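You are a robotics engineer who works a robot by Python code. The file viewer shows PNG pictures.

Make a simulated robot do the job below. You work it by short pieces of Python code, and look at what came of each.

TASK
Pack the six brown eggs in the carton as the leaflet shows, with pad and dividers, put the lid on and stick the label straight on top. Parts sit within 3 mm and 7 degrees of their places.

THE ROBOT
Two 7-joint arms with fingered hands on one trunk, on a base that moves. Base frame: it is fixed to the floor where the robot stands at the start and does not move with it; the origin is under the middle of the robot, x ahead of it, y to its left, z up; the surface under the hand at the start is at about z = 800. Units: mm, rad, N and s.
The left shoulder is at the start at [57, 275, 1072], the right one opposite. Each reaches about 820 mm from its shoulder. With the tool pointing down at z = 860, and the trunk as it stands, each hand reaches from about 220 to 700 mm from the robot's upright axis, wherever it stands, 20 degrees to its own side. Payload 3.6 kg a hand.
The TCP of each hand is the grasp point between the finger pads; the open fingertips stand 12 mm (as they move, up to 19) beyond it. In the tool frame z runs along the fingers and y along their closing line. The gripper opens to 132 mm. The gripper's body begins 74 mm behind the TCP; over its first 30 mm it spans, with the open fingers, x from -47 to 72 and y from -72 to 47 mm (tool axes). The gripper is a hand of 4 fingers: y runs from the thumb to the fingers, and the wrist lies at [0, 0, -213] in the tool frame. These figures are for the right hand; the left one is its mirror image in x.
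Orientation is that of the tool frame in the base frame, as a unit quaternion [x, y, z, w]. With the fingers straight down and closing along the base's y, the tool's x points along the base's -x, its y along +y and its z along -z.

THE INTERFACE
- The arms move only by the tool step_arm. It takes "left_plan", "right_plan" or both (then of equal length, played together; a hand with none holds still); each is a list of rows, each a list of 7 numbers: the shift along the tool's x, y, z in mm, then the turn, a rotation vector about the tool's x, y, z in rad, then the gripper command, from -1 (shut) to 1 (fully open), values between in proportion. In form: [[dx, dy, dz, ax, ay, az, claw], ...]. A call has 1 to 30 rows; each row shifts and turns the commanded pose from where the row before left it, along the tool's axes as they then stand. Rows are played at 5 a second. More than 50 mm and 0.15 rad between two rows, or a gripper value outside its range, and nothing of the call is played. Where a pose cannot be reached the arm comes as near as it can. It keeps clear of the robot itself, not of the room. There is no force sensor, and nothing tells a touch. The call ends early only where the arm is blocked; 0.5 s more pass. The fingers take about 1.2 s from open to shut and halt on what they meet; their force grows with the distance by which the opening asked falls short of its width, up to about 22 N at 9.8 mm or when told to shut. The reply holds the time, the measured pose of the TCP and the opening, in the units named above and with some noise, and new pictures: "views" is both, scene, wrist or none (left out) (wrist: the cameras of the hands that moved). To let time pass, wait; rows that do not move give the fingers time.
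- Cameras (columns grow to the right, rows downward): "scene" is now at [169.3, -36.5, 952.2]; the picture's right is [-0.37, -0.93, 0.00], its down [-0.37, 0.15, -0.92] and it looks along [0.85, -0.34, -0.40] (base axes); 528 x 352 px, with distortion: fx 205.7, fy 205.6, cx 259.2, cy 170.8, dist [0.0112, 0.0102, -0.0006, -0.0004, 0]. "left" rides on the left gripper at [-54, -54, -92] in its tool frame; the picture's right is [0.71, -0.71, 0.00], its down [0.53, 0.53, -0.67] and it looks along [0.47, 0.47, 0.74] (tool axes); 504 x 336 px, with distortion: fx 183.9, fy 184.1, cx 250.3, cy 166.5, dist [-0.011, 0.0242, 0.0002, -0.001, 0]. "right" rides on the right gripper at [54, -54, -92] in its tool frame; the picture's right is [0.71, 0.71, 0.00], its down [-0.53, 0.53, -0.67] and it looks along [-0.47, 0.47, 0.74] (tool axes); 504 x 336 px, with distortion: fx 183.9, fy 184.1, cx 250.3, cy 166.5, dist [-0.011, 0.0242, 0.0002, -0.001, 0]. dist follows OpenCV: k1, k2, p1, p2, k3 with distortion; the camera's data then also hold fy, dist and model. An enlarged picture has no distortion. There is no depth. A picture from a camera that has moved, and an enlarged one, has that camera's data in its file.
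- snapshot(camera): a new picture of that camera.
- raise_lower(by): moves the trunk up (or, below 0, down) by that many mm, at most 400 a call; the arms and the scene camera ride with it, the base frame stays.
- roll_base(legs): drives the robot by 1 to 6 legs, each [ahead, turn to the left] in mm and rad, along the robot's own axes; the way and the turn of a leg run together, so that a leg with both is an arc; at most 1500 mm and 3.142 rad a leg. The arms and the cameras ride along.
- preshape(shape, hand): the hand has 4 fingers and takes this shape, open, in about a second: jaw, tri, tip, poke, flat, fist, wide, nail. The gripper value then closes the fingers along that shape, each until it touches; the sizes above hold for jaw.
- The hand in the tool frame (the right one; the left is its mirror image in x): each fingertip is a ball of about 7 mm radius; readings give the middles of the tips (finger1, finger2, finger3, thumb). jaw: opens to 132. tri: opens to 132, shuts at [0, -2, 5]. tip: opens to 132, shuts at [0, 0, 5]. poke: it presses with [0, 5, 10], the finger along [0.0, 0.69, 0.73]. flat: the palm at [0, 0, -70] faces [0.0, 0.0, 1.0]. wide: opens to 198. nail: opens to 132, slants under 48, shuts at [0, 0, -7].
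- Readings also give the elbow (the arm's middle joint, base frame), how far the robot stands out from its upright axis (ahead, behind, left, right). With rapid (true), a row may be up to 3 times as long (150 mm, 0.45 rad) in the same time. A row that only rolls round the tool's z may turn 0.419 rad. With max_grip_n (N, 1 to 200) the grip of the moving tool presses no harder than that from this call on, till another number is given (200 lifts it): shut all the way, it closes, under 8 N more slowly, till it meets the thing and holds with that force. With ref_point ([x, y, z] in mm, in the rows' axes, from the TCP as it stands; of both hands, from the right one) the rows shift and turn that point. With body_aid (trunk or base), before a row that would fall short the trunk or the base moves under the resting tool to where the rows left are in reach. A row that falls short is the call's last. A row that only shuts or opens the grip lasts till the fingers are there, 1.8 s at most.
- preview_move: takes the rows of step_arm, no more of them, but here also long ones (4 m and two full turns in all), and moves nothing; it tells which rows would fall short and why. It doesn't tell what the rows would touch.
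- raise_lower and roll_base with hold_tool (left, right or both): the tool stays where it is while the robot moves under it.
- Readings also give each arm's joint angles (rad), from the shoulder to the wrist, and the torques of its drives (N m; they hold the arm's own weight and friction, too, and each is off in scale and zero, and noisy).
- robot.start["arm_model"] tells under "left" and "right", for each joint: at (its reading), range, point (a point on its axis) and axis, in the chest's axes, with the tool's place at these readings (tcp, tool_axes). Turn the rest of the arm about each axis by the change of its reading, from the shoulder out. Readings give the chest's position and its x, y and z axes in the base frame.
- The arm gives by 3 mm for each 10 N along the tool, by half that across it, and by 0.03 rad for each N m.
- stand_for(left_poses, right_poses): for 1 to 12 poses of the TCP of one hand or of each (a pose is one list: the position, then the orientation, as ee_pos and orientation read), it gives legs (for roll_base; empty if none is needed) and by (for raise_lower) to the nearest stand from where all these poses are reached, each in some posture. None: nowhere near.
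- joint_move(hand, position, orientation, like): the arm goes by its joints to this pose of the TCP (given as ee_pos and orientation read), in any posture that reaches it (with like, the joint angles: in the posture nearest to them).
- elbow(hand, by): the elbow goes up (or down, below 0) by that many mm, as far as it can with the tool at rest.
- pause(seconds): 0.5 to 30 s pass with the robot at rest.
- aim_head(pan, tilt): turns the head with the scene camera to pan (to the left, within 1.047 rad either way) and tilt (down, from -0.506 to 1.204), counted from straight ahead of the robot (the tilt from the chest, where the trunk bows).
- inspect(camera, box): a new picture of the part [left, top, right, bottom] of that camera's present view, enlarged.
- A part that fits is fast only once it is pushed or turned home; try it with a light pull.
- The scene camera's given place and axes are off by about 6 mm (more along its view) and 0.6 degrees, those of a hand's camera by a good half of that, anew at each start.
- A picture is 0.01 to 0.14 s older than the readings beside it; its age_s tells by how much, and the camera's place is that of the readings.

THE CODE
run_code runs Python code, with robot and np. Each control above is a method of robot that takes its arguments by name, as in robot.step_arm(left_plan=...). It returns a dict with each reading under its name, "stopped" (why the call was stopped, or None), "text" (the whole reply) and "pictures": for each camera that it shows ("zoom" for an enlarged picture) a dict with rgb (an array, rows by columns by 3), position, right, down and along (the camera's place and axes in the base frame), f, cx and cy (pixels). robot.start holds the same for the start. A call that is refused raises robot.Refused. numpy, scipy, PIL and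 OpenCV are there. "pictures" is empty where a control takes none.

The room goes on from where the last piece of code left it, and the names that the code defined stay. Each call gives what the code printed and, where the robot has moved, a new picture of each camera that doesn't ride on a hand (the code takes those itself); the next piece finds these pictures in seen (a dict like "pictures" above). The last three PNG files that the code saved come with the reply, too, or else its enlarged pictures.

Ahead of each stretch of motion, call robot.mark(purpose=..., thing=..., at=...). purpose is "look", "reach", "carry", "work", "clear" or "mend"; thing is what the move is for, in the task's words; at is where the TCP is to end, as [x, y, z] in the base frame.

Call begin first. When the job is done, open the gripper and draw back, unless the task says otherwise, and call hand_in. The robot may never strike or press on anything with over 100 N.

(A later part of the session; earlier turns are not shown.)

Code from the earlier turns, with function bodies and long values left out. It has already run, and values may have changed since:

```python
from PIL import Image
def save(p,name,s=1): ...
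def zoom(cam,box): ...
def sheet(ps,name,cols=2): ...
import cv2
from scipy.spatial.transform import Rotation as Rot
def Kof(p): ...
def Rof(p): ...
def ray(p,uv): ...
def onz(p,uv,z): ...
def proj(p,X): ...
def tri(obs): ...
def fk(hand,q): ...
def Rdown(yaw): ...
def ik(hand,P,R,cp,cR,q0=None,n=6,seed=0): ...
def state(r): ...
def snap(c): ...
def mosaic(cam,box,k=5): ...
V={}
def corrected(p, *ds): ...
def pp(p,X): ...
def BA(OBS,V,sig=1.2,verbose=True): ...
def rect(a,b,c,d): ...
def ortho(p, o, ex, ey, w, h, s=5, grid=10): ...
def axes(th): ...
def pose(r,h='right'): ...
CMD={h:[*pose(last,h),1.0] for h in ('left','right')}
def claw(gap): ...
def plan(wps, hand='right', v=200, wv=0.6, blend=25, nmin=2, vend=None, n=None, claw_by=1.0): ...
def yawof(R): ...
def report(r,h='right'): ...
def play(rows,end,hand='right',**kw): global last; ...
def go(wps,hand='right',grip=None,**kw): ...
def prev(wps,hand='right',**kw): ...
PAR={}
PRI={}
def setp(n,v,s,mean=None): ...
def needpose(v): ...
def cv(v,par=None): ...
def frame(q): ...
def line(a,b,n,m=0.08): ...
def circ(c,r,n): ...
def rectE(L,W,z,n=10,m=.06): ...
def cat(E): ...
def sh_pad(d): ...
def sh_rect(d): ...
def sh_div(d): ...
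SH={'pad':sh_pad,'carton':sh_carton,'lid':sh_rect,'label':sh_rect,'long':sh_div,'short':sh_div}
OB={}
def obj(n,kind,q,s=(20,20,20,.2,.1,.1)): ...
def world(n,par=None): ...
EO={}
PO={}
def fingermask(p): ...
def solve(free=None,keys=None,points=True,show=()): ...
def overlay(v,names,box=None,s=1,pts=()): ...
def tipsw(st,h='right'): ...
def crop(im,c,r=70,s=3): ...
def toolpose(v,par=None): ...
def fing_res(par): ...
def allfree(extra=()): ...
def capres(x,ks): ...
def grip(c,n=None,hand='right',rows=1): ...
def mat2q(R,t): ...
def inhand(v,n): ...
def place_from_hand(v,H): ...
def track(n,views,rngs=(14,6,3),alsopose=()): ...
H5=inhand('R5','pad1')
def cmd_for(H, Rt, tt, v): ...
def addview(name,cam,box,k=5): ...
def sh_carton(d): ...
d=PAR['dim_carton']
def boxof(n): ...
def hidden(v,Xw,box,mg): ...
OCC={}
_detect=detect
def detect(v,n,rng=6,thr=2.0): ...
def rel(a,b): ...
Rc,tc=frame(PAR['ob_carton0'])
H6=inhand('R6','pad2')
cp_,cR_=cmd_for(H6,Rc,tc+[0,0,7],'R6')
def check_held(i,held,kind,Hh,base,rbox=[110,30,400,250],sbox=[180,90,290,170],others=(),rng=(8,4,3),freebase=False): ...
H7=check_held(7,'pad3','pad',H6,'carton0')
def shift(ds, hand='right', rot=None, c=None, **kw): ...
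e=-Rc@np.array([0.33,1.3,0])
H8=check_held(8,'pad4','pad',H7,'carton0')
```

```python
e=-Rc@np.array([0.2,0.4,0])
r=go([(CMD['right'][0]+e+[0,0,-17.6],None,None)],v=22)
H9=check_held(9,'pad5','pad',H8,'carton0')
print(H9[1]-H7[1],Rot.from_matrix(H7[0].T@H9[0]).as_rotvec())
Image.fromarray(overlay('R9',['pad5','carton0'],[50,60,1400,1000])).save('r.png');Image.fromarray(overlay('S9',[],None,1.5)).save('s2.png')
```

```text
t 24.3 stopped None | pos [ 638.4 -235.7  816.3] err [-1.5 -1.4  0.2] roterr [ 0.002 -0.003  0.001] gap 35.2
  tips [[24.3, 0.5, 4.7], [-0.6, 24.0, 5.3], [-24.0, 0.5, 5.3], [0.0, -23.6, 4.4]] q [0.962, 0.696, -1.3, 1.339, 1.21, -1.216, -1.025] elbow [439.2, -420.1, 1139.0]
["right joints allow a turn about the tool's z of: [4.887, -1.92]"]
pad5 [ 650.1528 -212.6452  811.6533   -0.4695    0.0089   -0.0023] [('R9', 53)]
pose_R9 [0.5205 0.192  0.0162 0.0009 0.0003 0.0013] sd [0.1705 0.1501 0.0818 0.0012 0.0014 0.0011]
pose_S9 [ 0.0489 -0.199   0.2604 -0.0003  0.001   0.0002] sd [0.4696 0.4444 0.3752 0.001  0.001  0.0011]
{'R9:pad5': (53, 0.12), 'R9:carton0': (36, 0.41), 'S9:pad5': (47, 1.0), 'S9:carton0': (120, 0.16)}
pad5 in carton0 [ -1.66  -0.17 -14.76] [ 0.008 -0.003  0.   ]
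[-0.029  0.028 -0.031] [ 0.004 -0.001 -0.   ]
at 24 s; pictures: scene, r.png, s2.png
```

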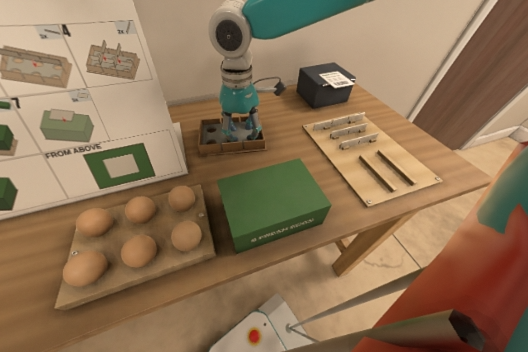

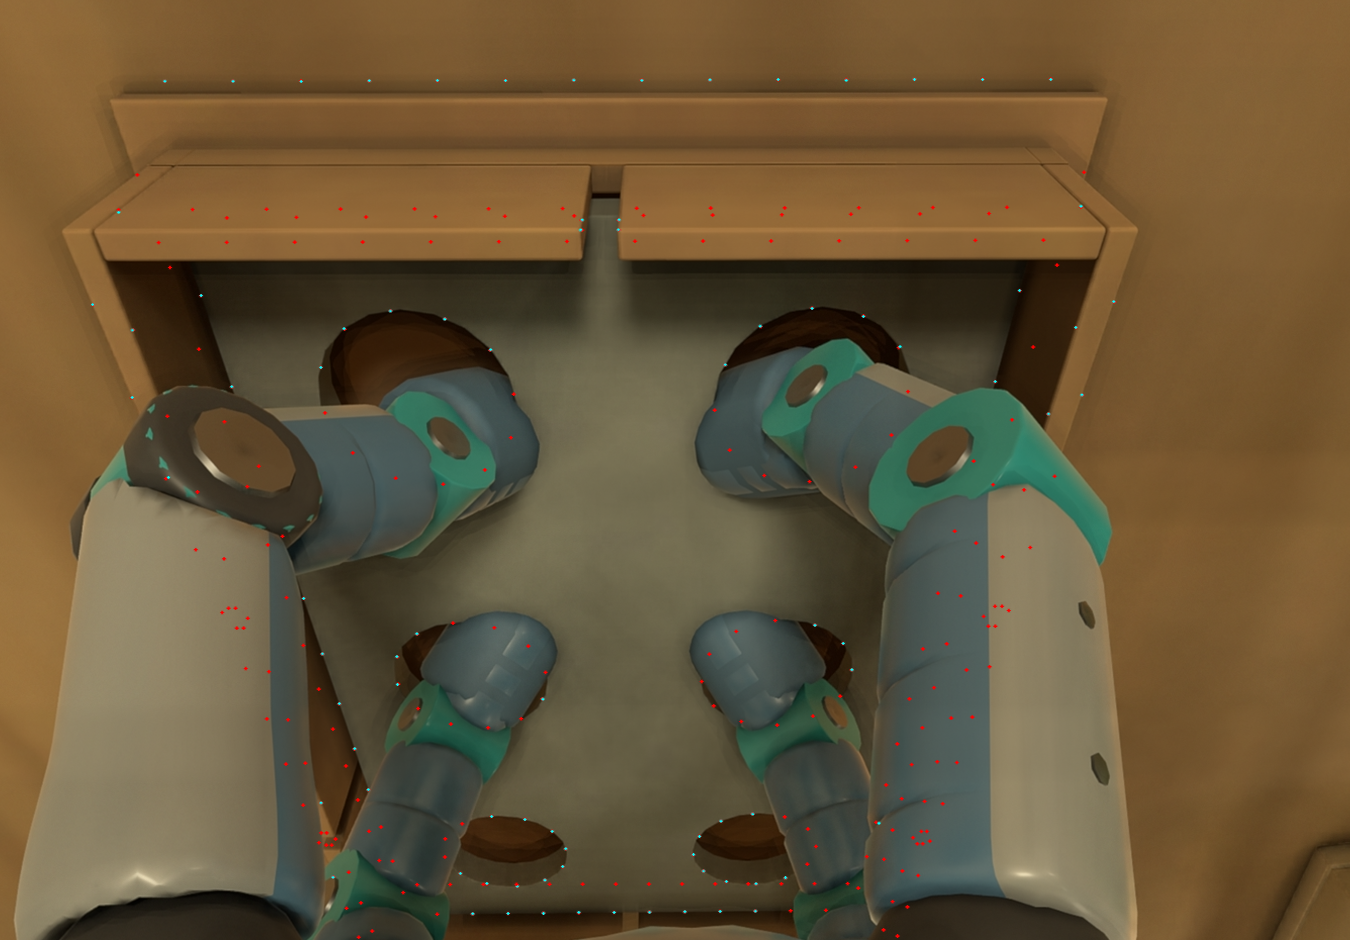

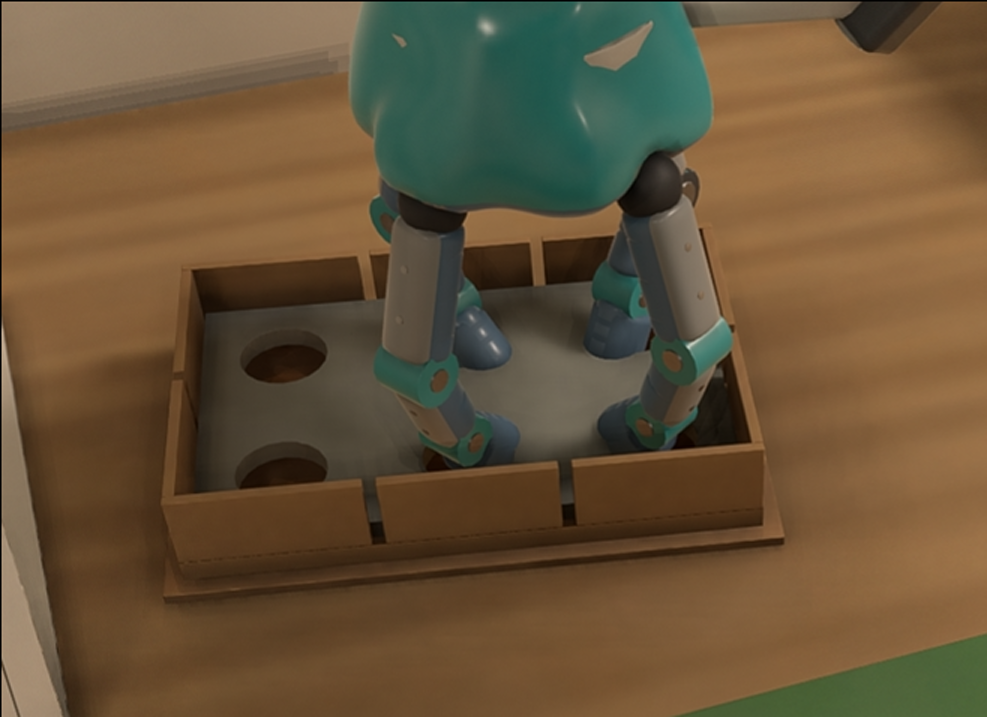

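```python
for k in [k for k in EO if k[0] in('R8','S8','R9','S9','R7','S7')]: del EO[k]
robot.mark(purpose='clear',thing='pad',at=[638,-235,880])
r=grip(claw(47))
m=addview('R10','right',[110,30,400,250],5); save(m,'r.png')
m=addview('S10','scene',[180,90,290,170],6); save(m,'s2.png',1.5)
```

```text
t 25.5 stopped None | pos [ 639.4 -235.8  816.9] err [-0.5 -1.5  0.8] roterr [ 0.002 -0.003  0.001] gap 45.4
  tips [[28.4, -0.1, 5.2], [0.2, 29.6, 4.7], [-28.7, -0.6, 5.5], [-0.3, -30.1, 4.9]] q [0.963, 0.695, -1.3, 1.34, 1.21, -1.218, -1.023] elbow [439.2, -420.1, 1139.0]
["right joints allow a turn about the tool's z of: [4.887, -1.92]"]
at 26 s; pictures: scene, r.png, s2.png
```

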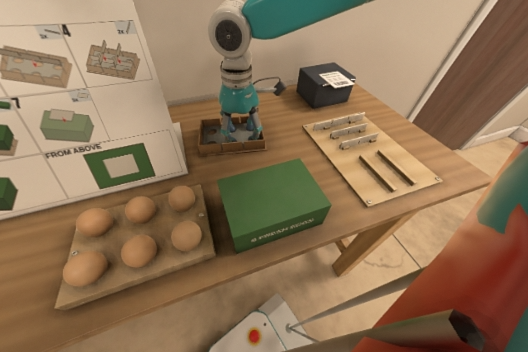

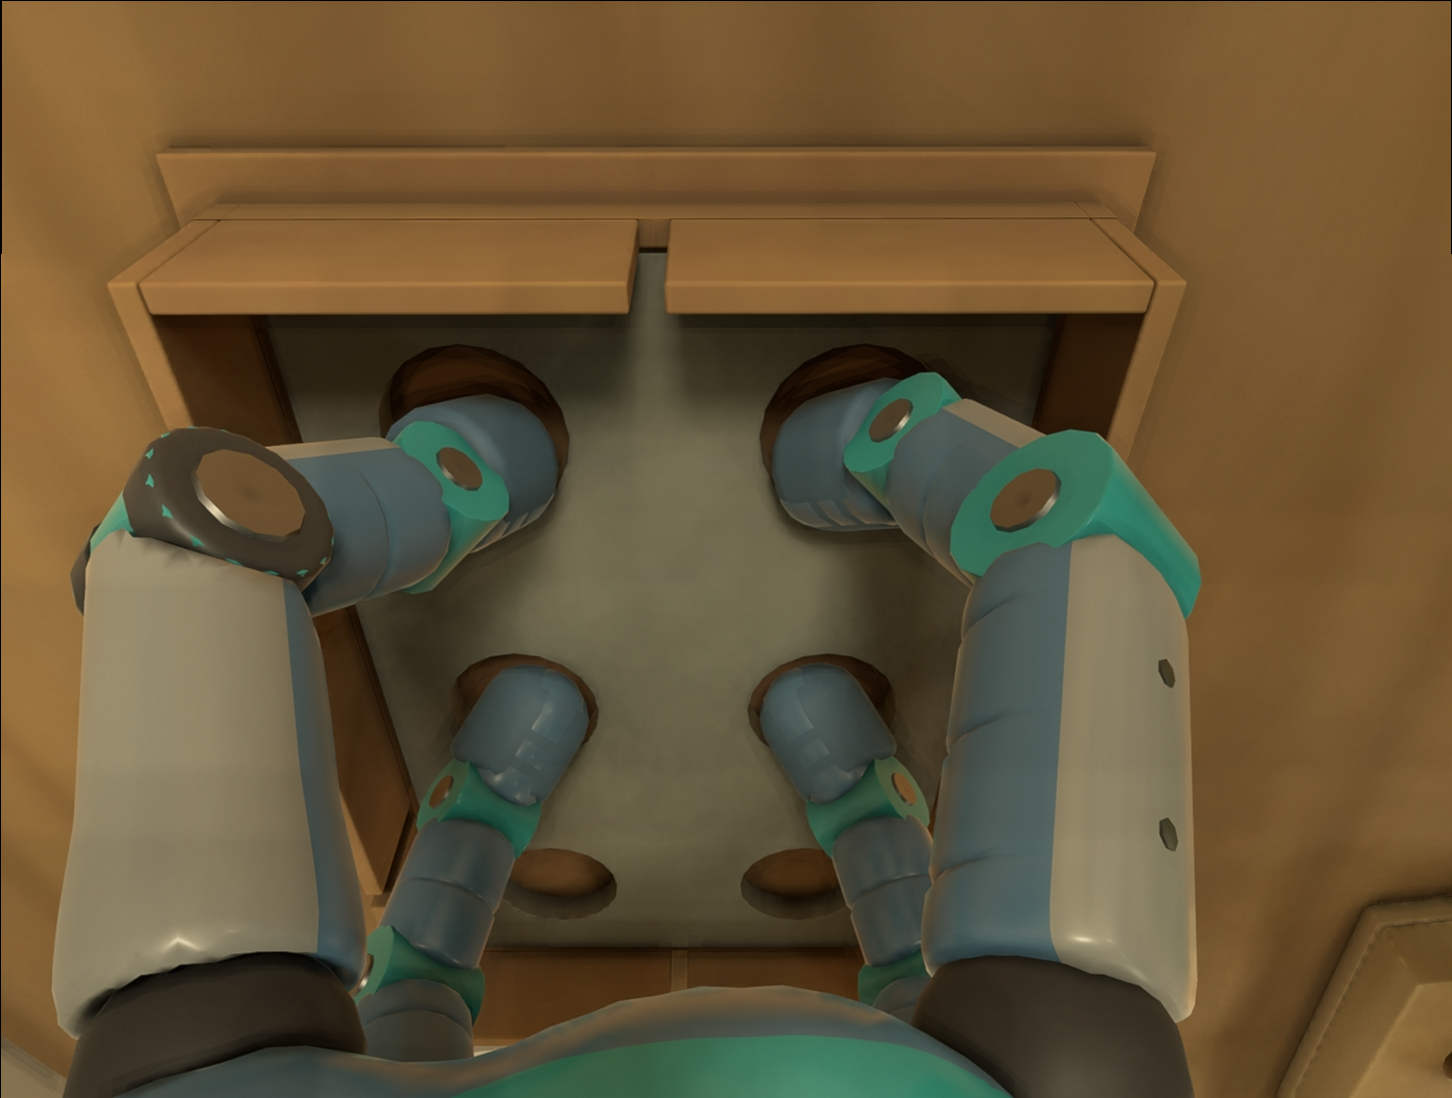

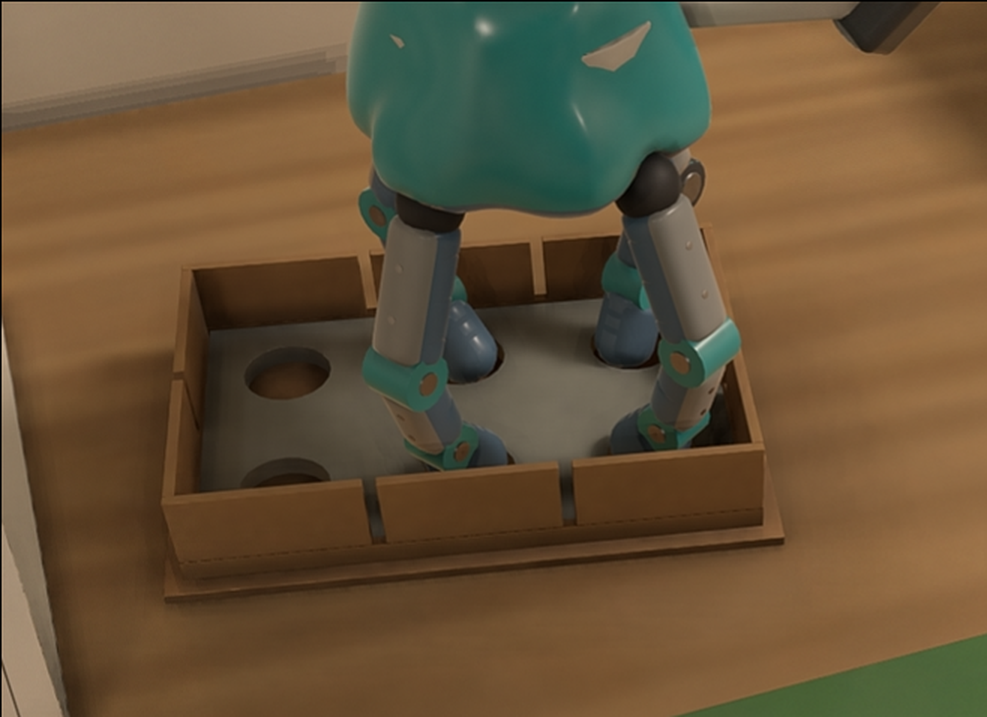

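```python
def gradim(p):
    if 'gx' not in p:
        g=cv2.GaussianBlur(p['rgb'].astype('float32'),(0,0),1.5); p['gx']=cv2.Sobel(g,cv2.CV_32F,1,0)/8; p['gy']=cv2.Sobel(g,cv2.CV_32F,0,1)/8
    return p['gx'],p['gy']
def visible(v,n):
    Xw=world(n)[0]; hid=np.zeros(len(Xw),bool)
    for o in OCC.get(v,[]):
        if o and o!=n and not(OB[o]=='carton' and OB[n]=='carton'): hid|=hidden(v,Xw,boxof(o),1.0)
    if OB[n]=='carton':
        hid[112:168]|=hidden(v,Xw,boxof(n),1.0)[112:168]
        Xo=SH['carton'](PAR['dim_carton'])[0]
        hid[:112]|=((np.abs(Xo[:,1])<3.5)|(np.abs(np.abs(Xo[:,0])-24.2)<3.5))[:112]
    return ~hid
def detect(v,n,rng=6,thr=2.0):
    vis=visible(v,n); _detect(v,n,rng,thr,lambda i,uv:vis[i])
def coarse(views,names,span=(3,3,3),step=.4):
    # best common shift of the named things, by edge strength in the given views
    g=np.stack(np.meshgrid(*[np.arange(-s,s+1e-6,step) if s else [0.] for s in span],indexing='ij'),-1).reshape(-1,3); sc=np.zeros(len(g))
    for v in views:
        p=cv(v); src=V[v][0]; gx,gy=gradim(src); H_,W_=gx.shape[:2]; fm=fingermask(src)
        for n in names:
            Xw,T=world(n); vis=visible(v,n)&((Xw-p['position'])@p['along']>20); Xw,T=Xw[vis],T[vis]
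            uv=pp(p,Xw); tg=pp(p,Xw+.5*T)-uv; tg/=np.linalg.norm(tg,axis=1,keepdims=True)
            U=np.rint(pp(p,Xw[None]+g[:,None])).astype(int); ok=(U[...,0]>=0)&(U[...,0]<W_)&(U[...,1]>=0)&(U[...,1]<H_); x=U[...,0].clip(0,W_-1); y=U[...,1].clip(0,H_-1)
            a=np.linalg.norm(-gx[y,x]*tg[None,:,1:2]+gy[y,x]*tg[None,:,0:1],axis=2)
            sc+=(np.minimum(a,5)*ok*~fm[y,x]).sum(1)
    return g[np.argmax(sc)]
def locate(v,names,span=(3,3,3)):
    # the view's own pose from things whose places are known
    n=needpose(v); d=coarse([v],names,span); PAR[n][:3]-=Rof(V[v][0])@d
    for g in(5,3):
        for o in names: detect(v,o,g)
        solve([n],[(v,o) for o in names],points=False)
    return PAR[n]
def find(n,views,span=(3,3,3),rngs=(5,3)):
    PAR['ob_'+n][:3]+=coarse(views,[n],span); track(n,views,rngs)
def inframe(base,x,y,z,dth=0,tilt=True):
    R,t=frame(PAR['ob_'+base]); return [*(t+R@[x,y,z]),PAR['ob_'+base][3]+dth]+([0,0] if tilt else [])
obj('carton1','carton',PAR['ob_carton0'].copy(),(2,2,.02,.02)); 
for v in('R10','S10'): print(locate(v,['carton1']))
for g in(3,):
    solve(['ob_carton1','pose_R10','pose_S10'],[(v,'carton1') for v in('R10','S10')],points=False,show=('ob','pose'))
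obj('padF','pad',inframe('carton1',0,0,-21)); find('padF',['R10','S10'],(2,2,3)); rel('padF','carton1')
for v in ['R3','R5','MR1','MR2','zr1','S3','S4','S5','S6','MS1','MS2']: OCC.setdefault(v,[])
dv=['MR1','zr1','MR2','S3','S4','S5','S6','MS2','R3']
for n in('long0','shortB0','shortA0'):
    find(n,dv,(4,4,3))
solve([*['ob_'+n for n in('long0','shortB0','shortA0')],'dim_long','dim_short'],[(v,n) for v in dv for n in('long0','shortB0','shortA0')],points=False,show=('ob','dim'))
sheet([overlay('MR1',['long0','shortB0','shortA0'],[340,20,720,420],2),overlay('S6',['long0','shortB0','shortA0'],[840,280,1255,560],2)],'a.png')
Image.fromarray(overlay('R10',['padF','carton1'],[50,60,1400,1050])).save('r.png')
```

```text
[ 0.477  0.018 -0.944  0.001  0.001 -0.001]
[ 0.053 -0.112  0.403 -0.     0.001  0.   ]
ob_carton1 [ 649.4052 -213.4808  826.4132   -0.4709] sd [0.4738 0.5078 0.02   0.0016]
pose_R10 [ 0.4102  0.3736 -0.6185  0.0012  0.0008 -0.0009] sd [0.4696 0.3818 0.3475 0.0008 0.0016 0.0015]
pose_S10 [-0.1441 -0.1354  0.442  -0.0001  0.0002  0.0003] sd [0.5172 0.4873 0.4413 0.001  0.0012 0.0014]
{'R10:carton1': (65, 0.26), 'S10:carton1': (118, 0.12)}
padF [ 649.1559 -213.3621  806.177    -0.4709   -0.001    -0.    ] [('R10', 70), ('S10', 39)]
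padF in carton1 [  0.01  -0.28 -20.24] [-0.001 -0.    -0.   ]
long0 [ 531.8446 -465.8349  823.439    -0.2669] [('MR1', 44), ('zr1', 40), ('MR2', 17), ('S3', 44), ('S4', 33), ('S5', 34), ('S6', 44), ('MS2', 44), ('R3', 23)]
shortB0 [ 493.3678 -454.9248  823.5621   -0.2674] [('MR1', 44), ('zr1', 44), ('MR2', 6), ('S3', 44), ('S4', 44), ('S5', 44), ('S6', 44), ('MS2', 44), ('R3', 29)]
shortA0 [ 454.8193 -444.3661  823.5711   -0.268 ] [('MR1', 44), ('zr1', 44), ('S3', 44), ('S4', 44), ('S5', 44), ('S6', 42), ('MS2', 44), ('R3', 12)]
ob_long0 [ 531.8818 -465.6429  823.4538   -0.2669] sd [0.0878 0.1652 0.0929 0.0011]
ob_shortB0 [ 493.3683 -454.8541  823.5863   -0.2673] sd [0.079  0.1061 0.0936 0.0013]
ob_shortA0 [ 454.8143 -444.2567  823.6221   -0.2679] sd [0.0726 0.1106 0.1003 0.0013]
dim_long [147.0968   2.5618] sd [0.32   0.0847]
dim_short [100.4702   2.5751] sd [0.1479 0.0509]
{'MR1:long0': (44, 0.07), 'MR1:shortB0': (44, 0.05), 'MR1:shortA0': (44, 0.07), 'zr1:long0': (40, 0.09), 'zr1:shortB0': (44, 0.06), 'zr1:shortA0': (44, 0.07), 'MR2:long0': (17, 0.2), 'MR2:shortB0': (6, 0.14), 'S3:long0': (44, 0.09), 'S3:shortB0': (44, 0.04), 'S3:shortA0': (44, 0.04), 'S4:long0': (33, 0.07), 'S4:shortB0': (44, 0.03), 'S4:shortA0': (44, 0.05), 'S5:long0': (34, 0.09), 'S5:shortB0': (44, 0.05), 'S5:shortA0': (44, 0.1), 'S6:long0': (44, 0.12), 'S6:shortB0': (44, 0.04), 'S6:shortA0': (42, 0.03), 'MS2:long0': (44, 0.08), 'MS2:shortB0': (44, 0.07), 'MS2:shortA0': (44, 0.08), 'R3:long0': (23, 0.32), 'R3:shortB0': (29, 0.15), 'R3:shortA0': (12, 0.56)}
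at 26 s; pictures: a.png, r.png
```

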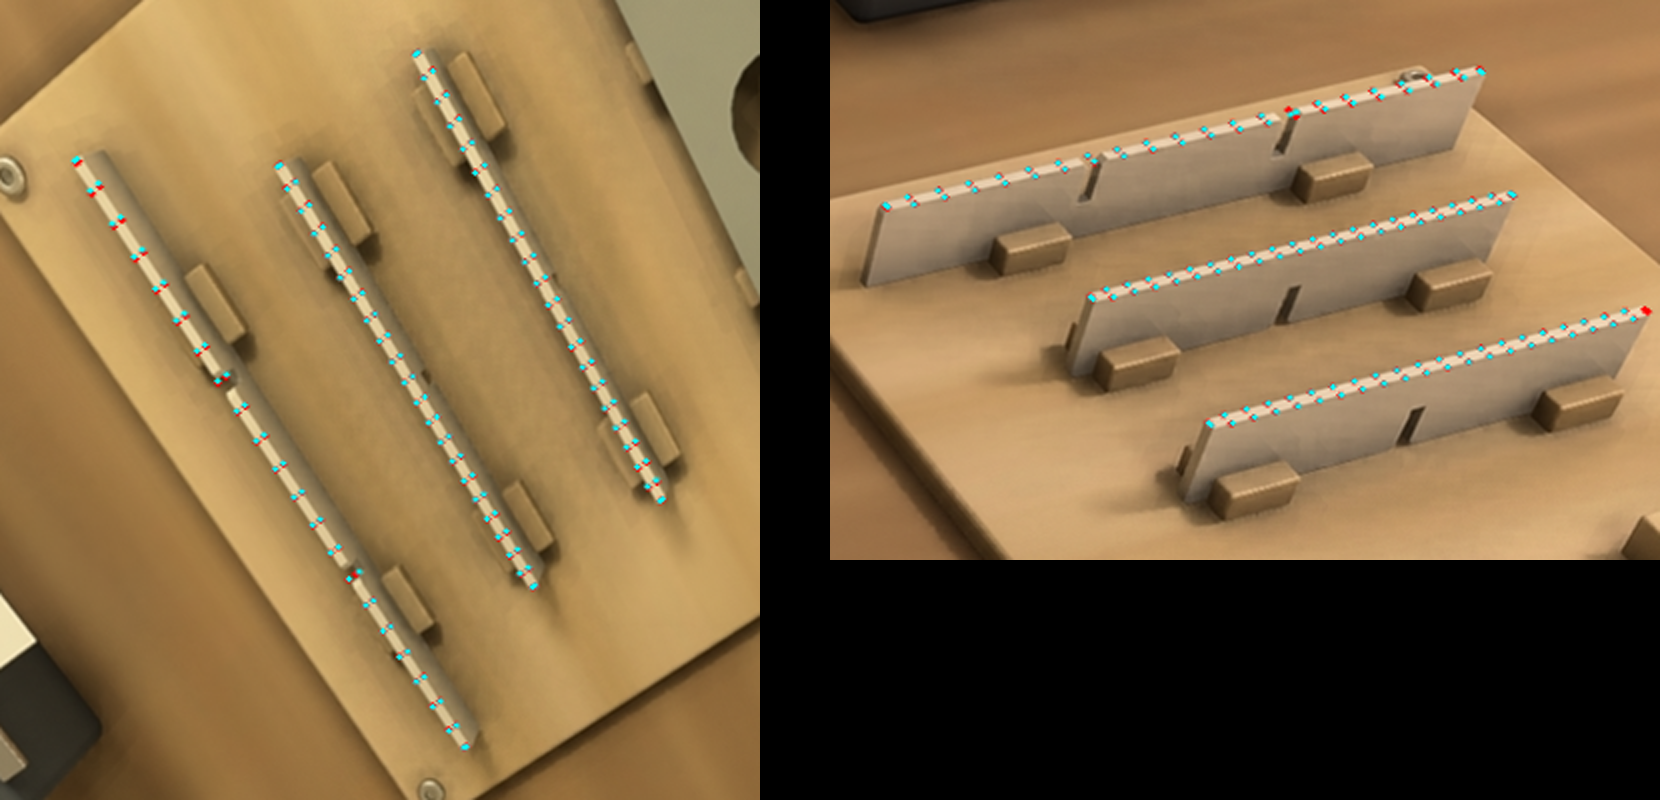

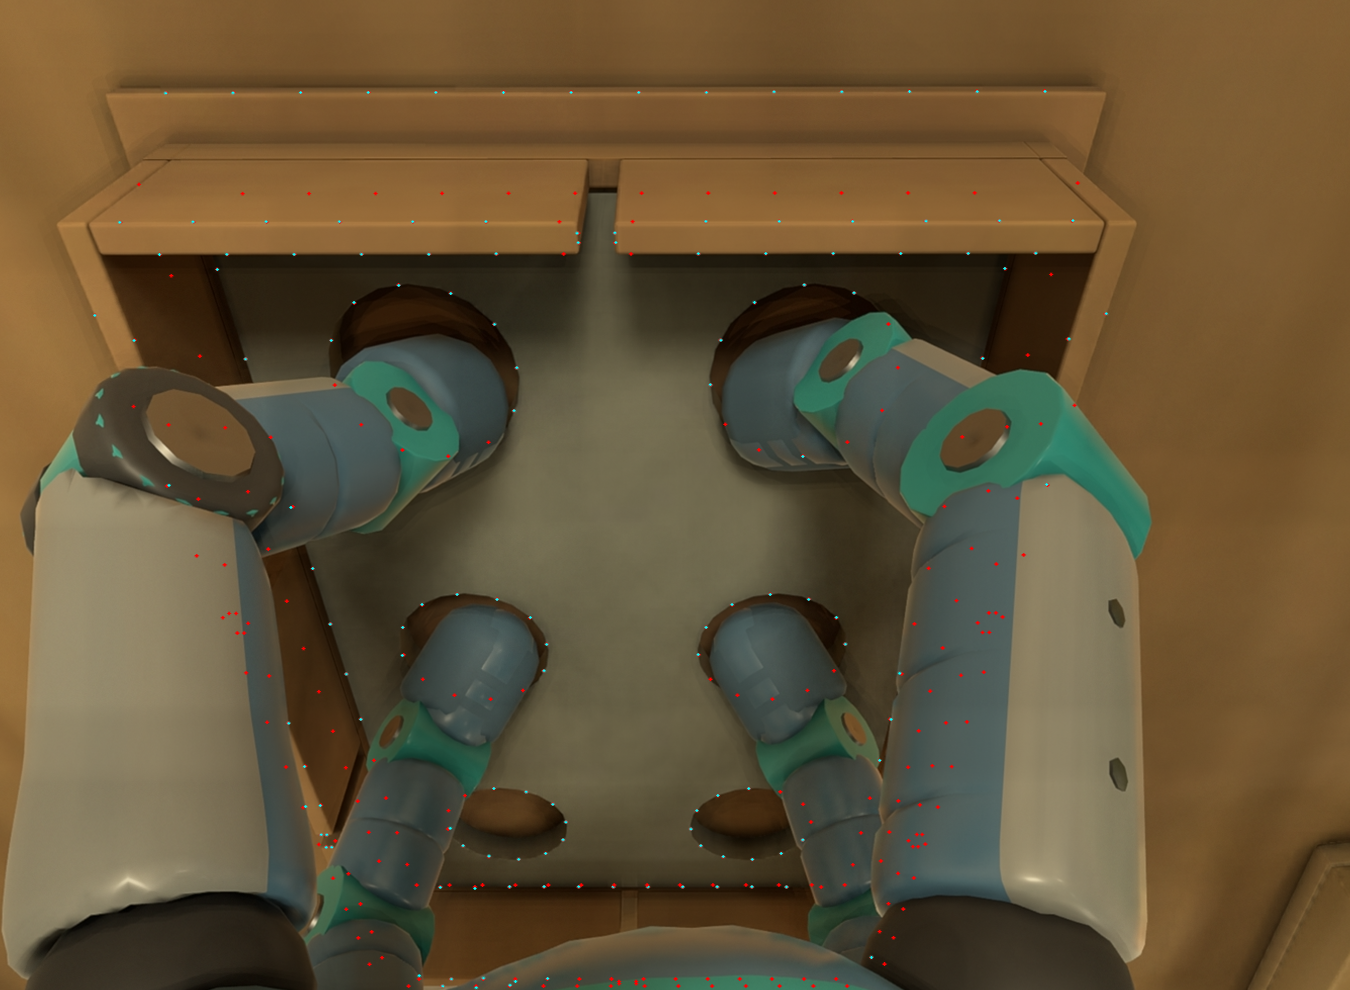

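```python
for v in ['R5','R6','R7','R10']:
    p,R=toolpose(v); c=V[v][0]['cmd']; print(v,(p-c[0]).round(2),Rot.from_matrix(R@c[1].T).as_rotvec().round(4))
OFF=np.array([-0.8,-0.6,1.2])
Rl,tl=frame(PAR['ob_long0']); g=tl+[0,0,-6+7.5]-OFF; Rg=Rdown(PAR['ob_long0'][3]+np.pi/4)
p0=CMD['right'][0]
robot.mark(purpose='reach',thing='long divider',at=[float(a) for a in g])
W=[(p0+[0,0,50],None,None),(p0+[-15,-35,68],None,None),(g+[0,0,50],Rg,claw(26)),(g,None,None)]
prev(W,v=170,blend=18)
r=go(W,v=170,blend=18)
m=addview('R11','right',[130,10,380,260],5); save(m,'r.png')
m=addview('S11','scene',[295,80,400,165],6); save(m,'s2.png',1.5)
```

```text
R5 [-1.16 -0.62  2.  ] [0.002 0.002 0.001]
R6 [-3.13  0.3   2.27] [-0.004  0.001  0.002]
R7 [-2.16 -0.65  1.46] [-0.002 -0.004  0.002]
R10 [-1.89  0.02  1.26] [-0.001 -0.003  0.003]
15 [23.148 21.411 23.429  0.001  0.     0.029]
every row is in reach
right fingertips at the last pose, as now bent (base frame): [[507.0, -480.0, 820.0], [517.0, -440.0, 820.0], [557.0, -451.0, 820.0], [547.0, -492.0, 820.0]]
t 29.4 stopped None | pos [ 533.2 -466.3  822. ] err [ 0.5 -1.3 -1.8] roterr [0.003 0.003 0.005] gap 25.1
  tips [[19.5, -0.3, 5.7], [0.3, 18.4, 5.1], [-20.3, -0.1, 5.1], [0.3, -19.9, 5.1]] q [0.689, 1.302, -1.278, 1.625, 1.353, -0.969, -1.569] elbow [315.3, -556.5, 1204.0]
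["right joints allow a turn about the tool's z of: [4.712, -1.396]"]
at 29 s; pictures: scene, r.png, s2.png
```

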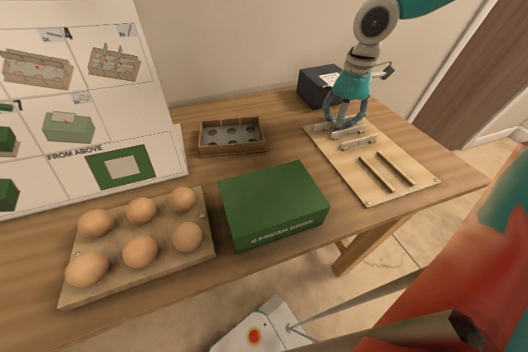

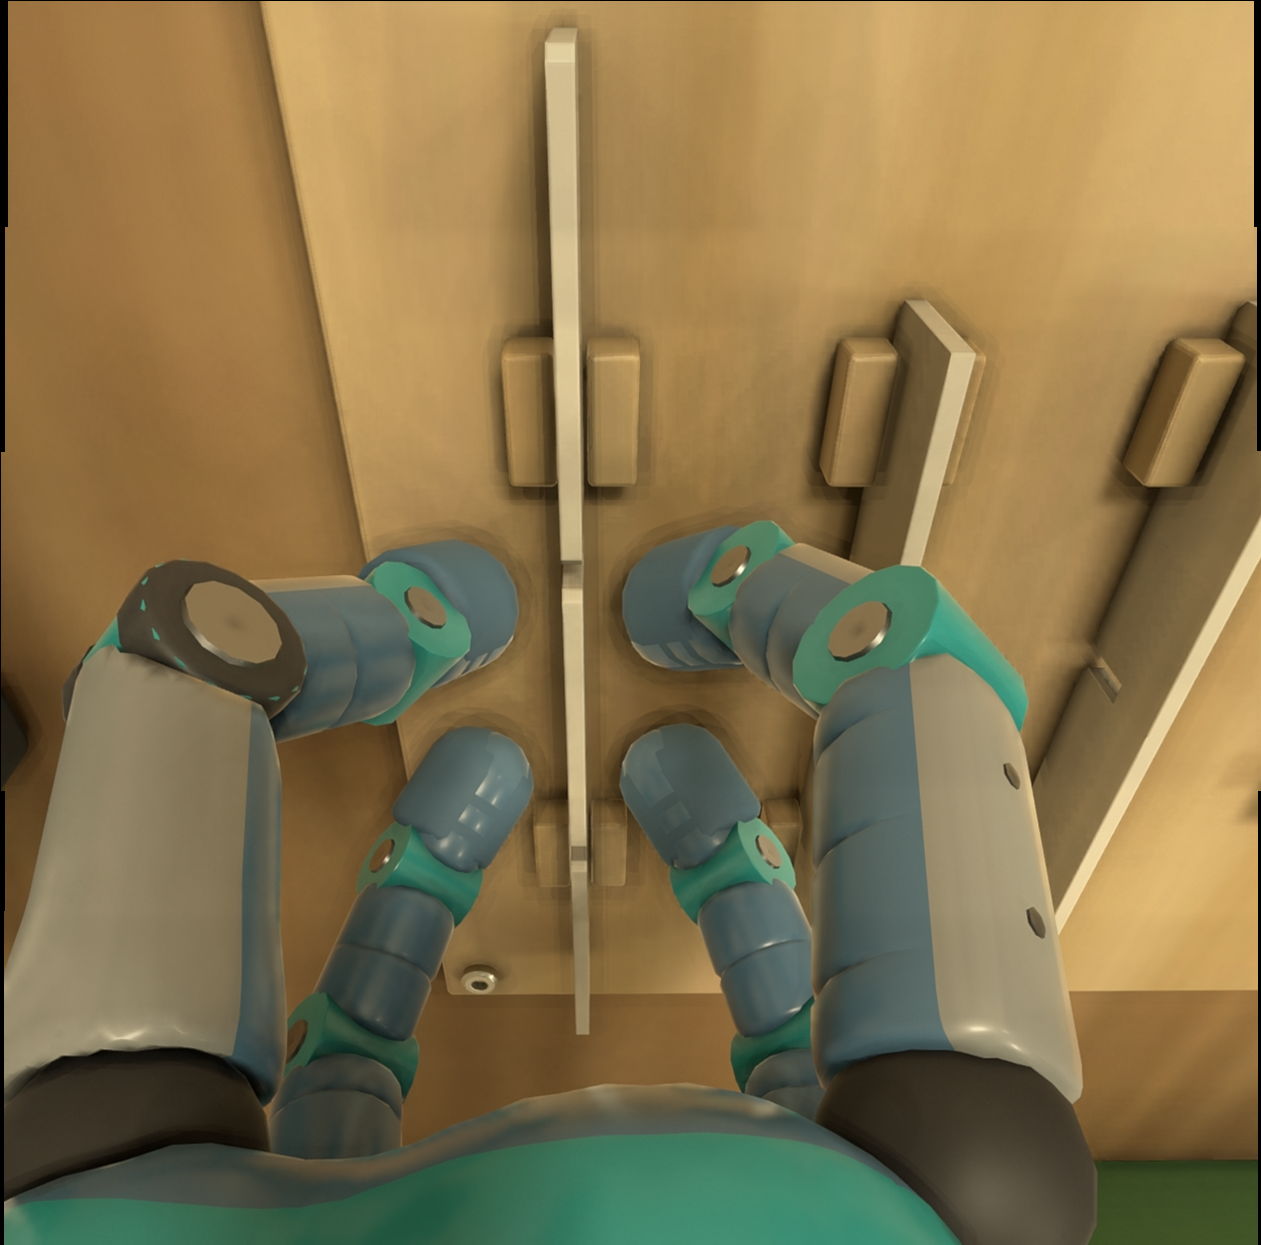

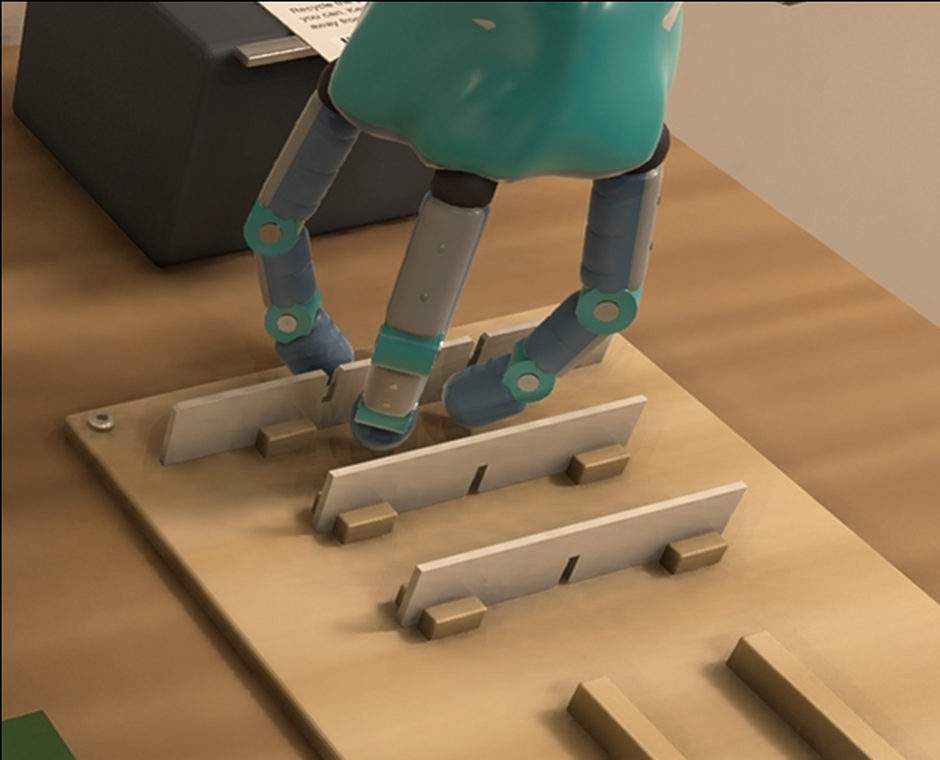

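```python
def sh_div(d,kind):
    L,t,h,ch=d; E=[]; sw=1.7
    for s in(-1,1):
        y=s*t/2
        if kind=='long':
            for a,b in[(-72,-28),(-20.5,20.5),(28,72)]: E.append(line((a,y,0),(b,y,0),7,.03))
            E.append(line((-72,y,-h),(72,y,-h),20,.02))
            for x in(-24.2-sw,-24.2+sw,24.2-sw,24.2+sw): E.append(line((x,y,-2.5),(x,y,-8.5),3,0))
        else:
            E.append(line((-48,y,0),(48,y,0),20,.02))
            for a,b in[(-47,-4),(4,47)]: E.append(line((a,y,-h),(b,y,-h),9,.03))
            for x in(-sw,sw): E.append(line((x,y,-11.5),(x,y,-17.5),3,0))
        for e in(-1,1): E.append(line((e*L/2,y,-3),(e*L/2,y,-17),5,0))
    for e in(-1,1): E.append(line((e*(L/2-ch),-t/2,0),(e*(L/2-ch),t/2,0),3,.3))
    return cat(E)
SH['long']=lambda d:sh_div(d,'long'); SH['short']=lambda d:sh_div(d,'short')
setp('dim_long',[148.8,2.55,20,0.9],[.5,.1,.5,.5]); setp('dim_short',[100.4,2.55,20,0],[.5,.1,.5,.1])
_vis=visible
def visible(v,n):
    ok=_vis(v,n)
    if OB[n] in('long','short'): ok&=~hidden(v,world(n)[0],boxof(n),-0.15)
    return ok
for k in [k for k in EO if OB[k[1]] in('long','short')]: del EO[k]
DV=('long0','shortB0','shortA0'); dv=['MR1','zr1','S3','S4','S5','S6','MS2','R3','R5']
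for v in dv+['R11','S11']: OCC[v]=list(DV)
for v in dv:
    for n in DV: detect(v,n,3)
solve([*['ob_'+n for n in DV],'dim_long','dim_short'],[(v,n) for v in dv for n in DV],points=False,show=('ob','dim'))
for v in('R11','S11'): print(locate(v,DV,(3,3,4)))
Hl=inhand('R11','long0'); p,R=toolpose('R11'); Rl,tl=frame(PAR['ob_long0']); print('tool in divider frame',Rl.T@(p-tl))
r=grip(-1,10)
robot.mark(purpose='carry',thing='long divider',at=[650,-213,826])
r=go([(CMD['right'][0]+[0,0,30],None,None)],v=55)
m=addview('R12','right',[130,10,380,260],5); save(m,'r.png')
m=addview('S12','scene',[295,80,400,165],6); save(m,'s2.png',1.5)
```

```text
ob_long0 [ 531.9745 -465.4746  823.4185   -0.2672] sd [0.0568 0.0635 0.0682 0.0008]
ob_shortB0 [ 493.4226 -454.8055  823.532    -0.2676] sd [0.0468 0.0475 0.0593 0.0009]
ob_shortA0 [ 454.8576 -444.1766  823.652    -0.2678] sd [0.0412 0.0482 0.0641 0.0008]
dim_long [148.9017   2.554   19.9734   0.9897] sd [0.1674 0.0625 0.0874 0.1494]
dim_short [100.3227   2.5387  20.0406  -0.0633] sd [0.0811 0.0383 0.065  0.0556]
{'MR1:long0': (89, 0.17), 'MR1:shortB0': (80, 0.15), 'MR1:shortA0': (80, 0.18), 'zr1:long0': (88, 0.15), 'zr1:shortB0': (80, 0.16), 'zr1:shortA0': (79, 0.18), 'S3:long0': (95, 0.13), 'S3:shortB0': (83, 0.07), 'S3:shortA0': (84, 0.11), 'S4:long0': (66, 0.11), 'S4:shortB0': (84, 0.07), 'S4:shortA0': (81, 0.12), 'S5:long0': (66, 0.12), 'S5:shortB0': (84, 0.11), 'S5:shortA0': (84, 0.08), 'S6:long0': (94, 0.13), 'S6:shortB0': (84, 0.08), 'S6:shortA0': (80, 0.12), 'MS2:long0': (95, 0.13), 'MS2:shortB0': (84, 0.11), 'MS2:shortA0': (84, 0.17), 'R3:long0': (50, 0.29), 'R3:shortB0': (52, 0.16), 'R3:shortA0': (34, 0.35), 'R5:shortB0': (28, 0.37), 'R5:shortA0': (34, 0.93)}
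[-0.093 -0.319 -1.018 -0.001  0.001  0.001]
[ 0.128  0.049  0.22  -0.     0.    -0.001]
tool in divider frame [-0.199  0.125  0.163]
t 30.7 stopped None | pos [ 533.7 -466.2  822.3] err [ 1.  -1.2 -1.5] roterr [0.003 0.003 0.005] gap 3.0
  tips [[7.9, 0.1, 4.5], [0.6, 8.1, 6.0], [-8.7, -0.9, 4.5], [-0.3, -8.3, 4.6]] q [0.691, 1.3, -1.278, 1.623, 1.354, -0.97, -1.569] elbow [315.3, -556.5, 1204.0]
["right joints allow a turn about the tool's z of: [4.712, -1.396]"]
t 32.1 stopped None | pos [ 533.1 -462.6  855.4] err [0.4 2.4 1.6] roterr [0.003 0.003 0.005] gap 4.1
  tips [[7.9, 0.1, 4.5], [-0.3, 7.7, 4.8], [-8.7, -0.9, 4.5], [-0.3, -8.3, 4.6]] q [0.717, 1.365, -1.253, 1.705, 1.381, -1.016, -1.552] elbow [311.2, -565.2, 1226.0]
["right joints allow a turn about the tool's z of: [4.538, -1.396]"]
at 32 s; pictures: scene, r.png, s2.png
```

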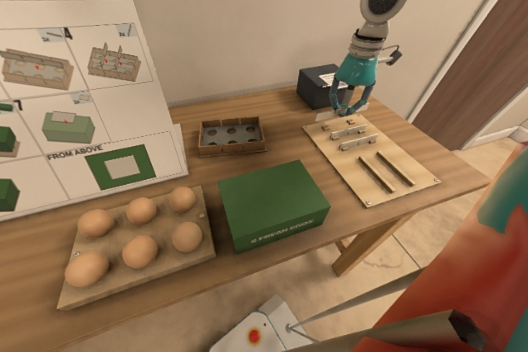

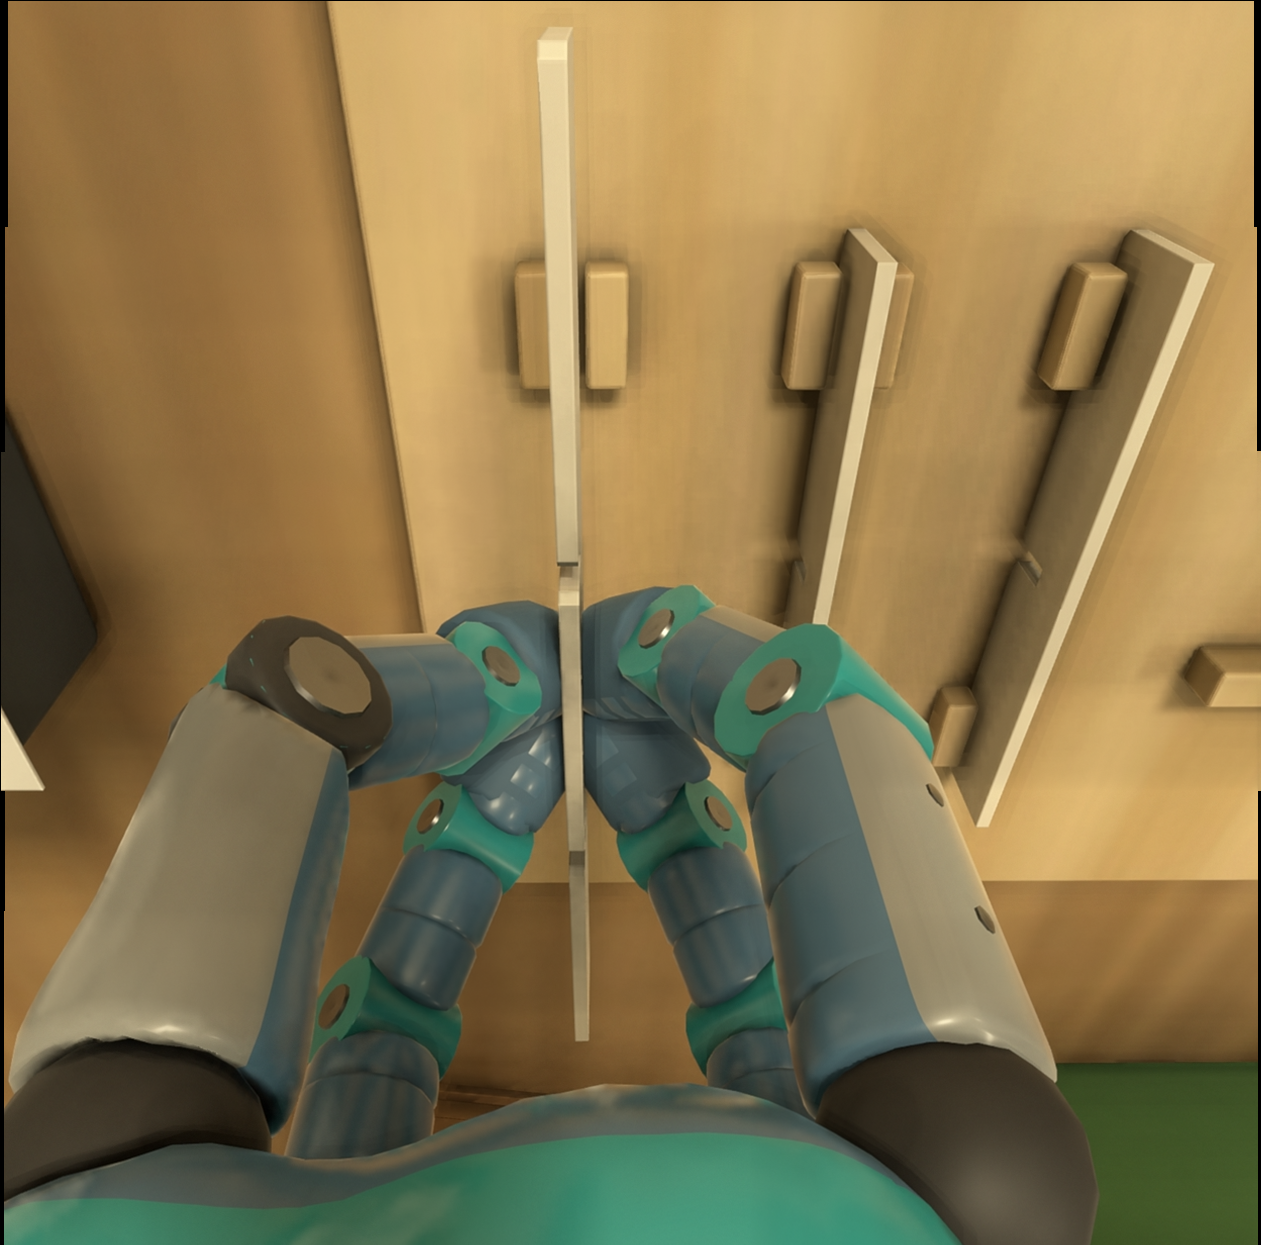

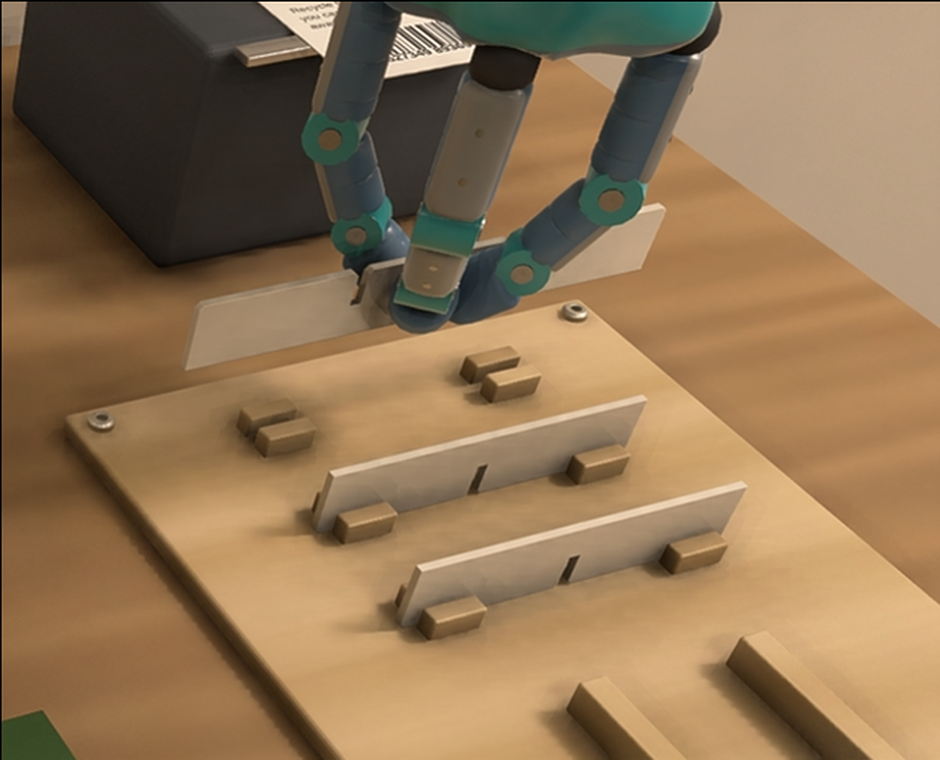

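```python
def held_fit(i,held,kind,Hh,bases,span=(3,3,4),hspan=(1.5,1.5,1.5),quiet=False):
    rv,sv='R%d'%i,'S%d'%i
    obj(held,kind,place_from_hand(rv,Hh),(5,5,5,.1,.1,.1)); OCC[rv]=OCC[sv]=[held,*bases]
    for v in(rv,sv): locate(v,bases,span)
    PAR['ob_'+held]=place_from_hand(rv,Hh); PRI['ob_'+held]=(PAR['ob_'+held].copy(),PRI['ob_'+held][1])
    PAR['ob_'+held][:3]+=coarse([rv,sv],[held],hspan,.3)
    for g in(9,5,3):
        for v in(rv,sv): detect(v,held,g)
        solve(['ob_'+held],[(v,held) for v in(rv,sv)],points=False)
    for v in(rv,sv):
        for n in [held,*bases]: detect(v,n,3)
    solve(['ob_'+held,needpose(rv),needpose(sv)],[(v,n) for v in(rv,sv) for n in(held,*bases)],points=False,show=() if quiet else('ob','pose'))
    Hn=inhand(rv,held); Ro=Hh[0]
    print('moved in hand (own axes)',(Ro.T@(Hn[1]-Hh[1])).round(2),Rot.from_matrix(Ro.T@Hn[0]).as_rotvec().round(4))
    p,R=toolpose(rv); c=V[rv][0]['cmd']; print('true-cmd',(p-c[0]).round(2),Rot.from_matrix(R@c[1].T).as_rotvec().round(4))
    return Hn
H12=held_fit(12,'long1','long',Hl,['shortB0','shortA0'])
sheet([overlay('R12',['long1'],[400,0,750,1100],.8),overlay('S12',['long1'],[100,100,480,280],2.5)],'a.png')
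```

```text
ob_long1 [ 532.1589 -464.432   856.1161   -0.2642   -0.002     0.0069] sd [0.0728 0.0836 0.1518 0.0008 0.0031 0.0021]
pose_R12 [-1.2013  0.2564  0.9067 -0.0004 -0.0026 -0.0006] sd [0.1772 0.2101 0.1251 0.0012 0.001  0.0011]
pose_S12 [ 0.0682  0.0915 -0.1219 -0.0003 -0.0001 -0.0006] sd [0.4534 0.4802 0.4795 0.001  0.0009 0.001 ]
{'R12:long1': (84, 0.29), 'R12:shortB0': (52, 0.23), 'R12:shortA0': (83, 0.19), 'S12:long1': (52, 0.32), 'S12:shortB0': (84, 0.1), 'S12:shortA0': (84, 0.09)}
moved in hand (own axes) [-0.15  0.36  0.94] [-0.005  0.005  0.004]
true-cmd [-0.74  0.73  1.59] [ 0.003 -0.002  0.004]
at 32 s; pictures: a.png
```

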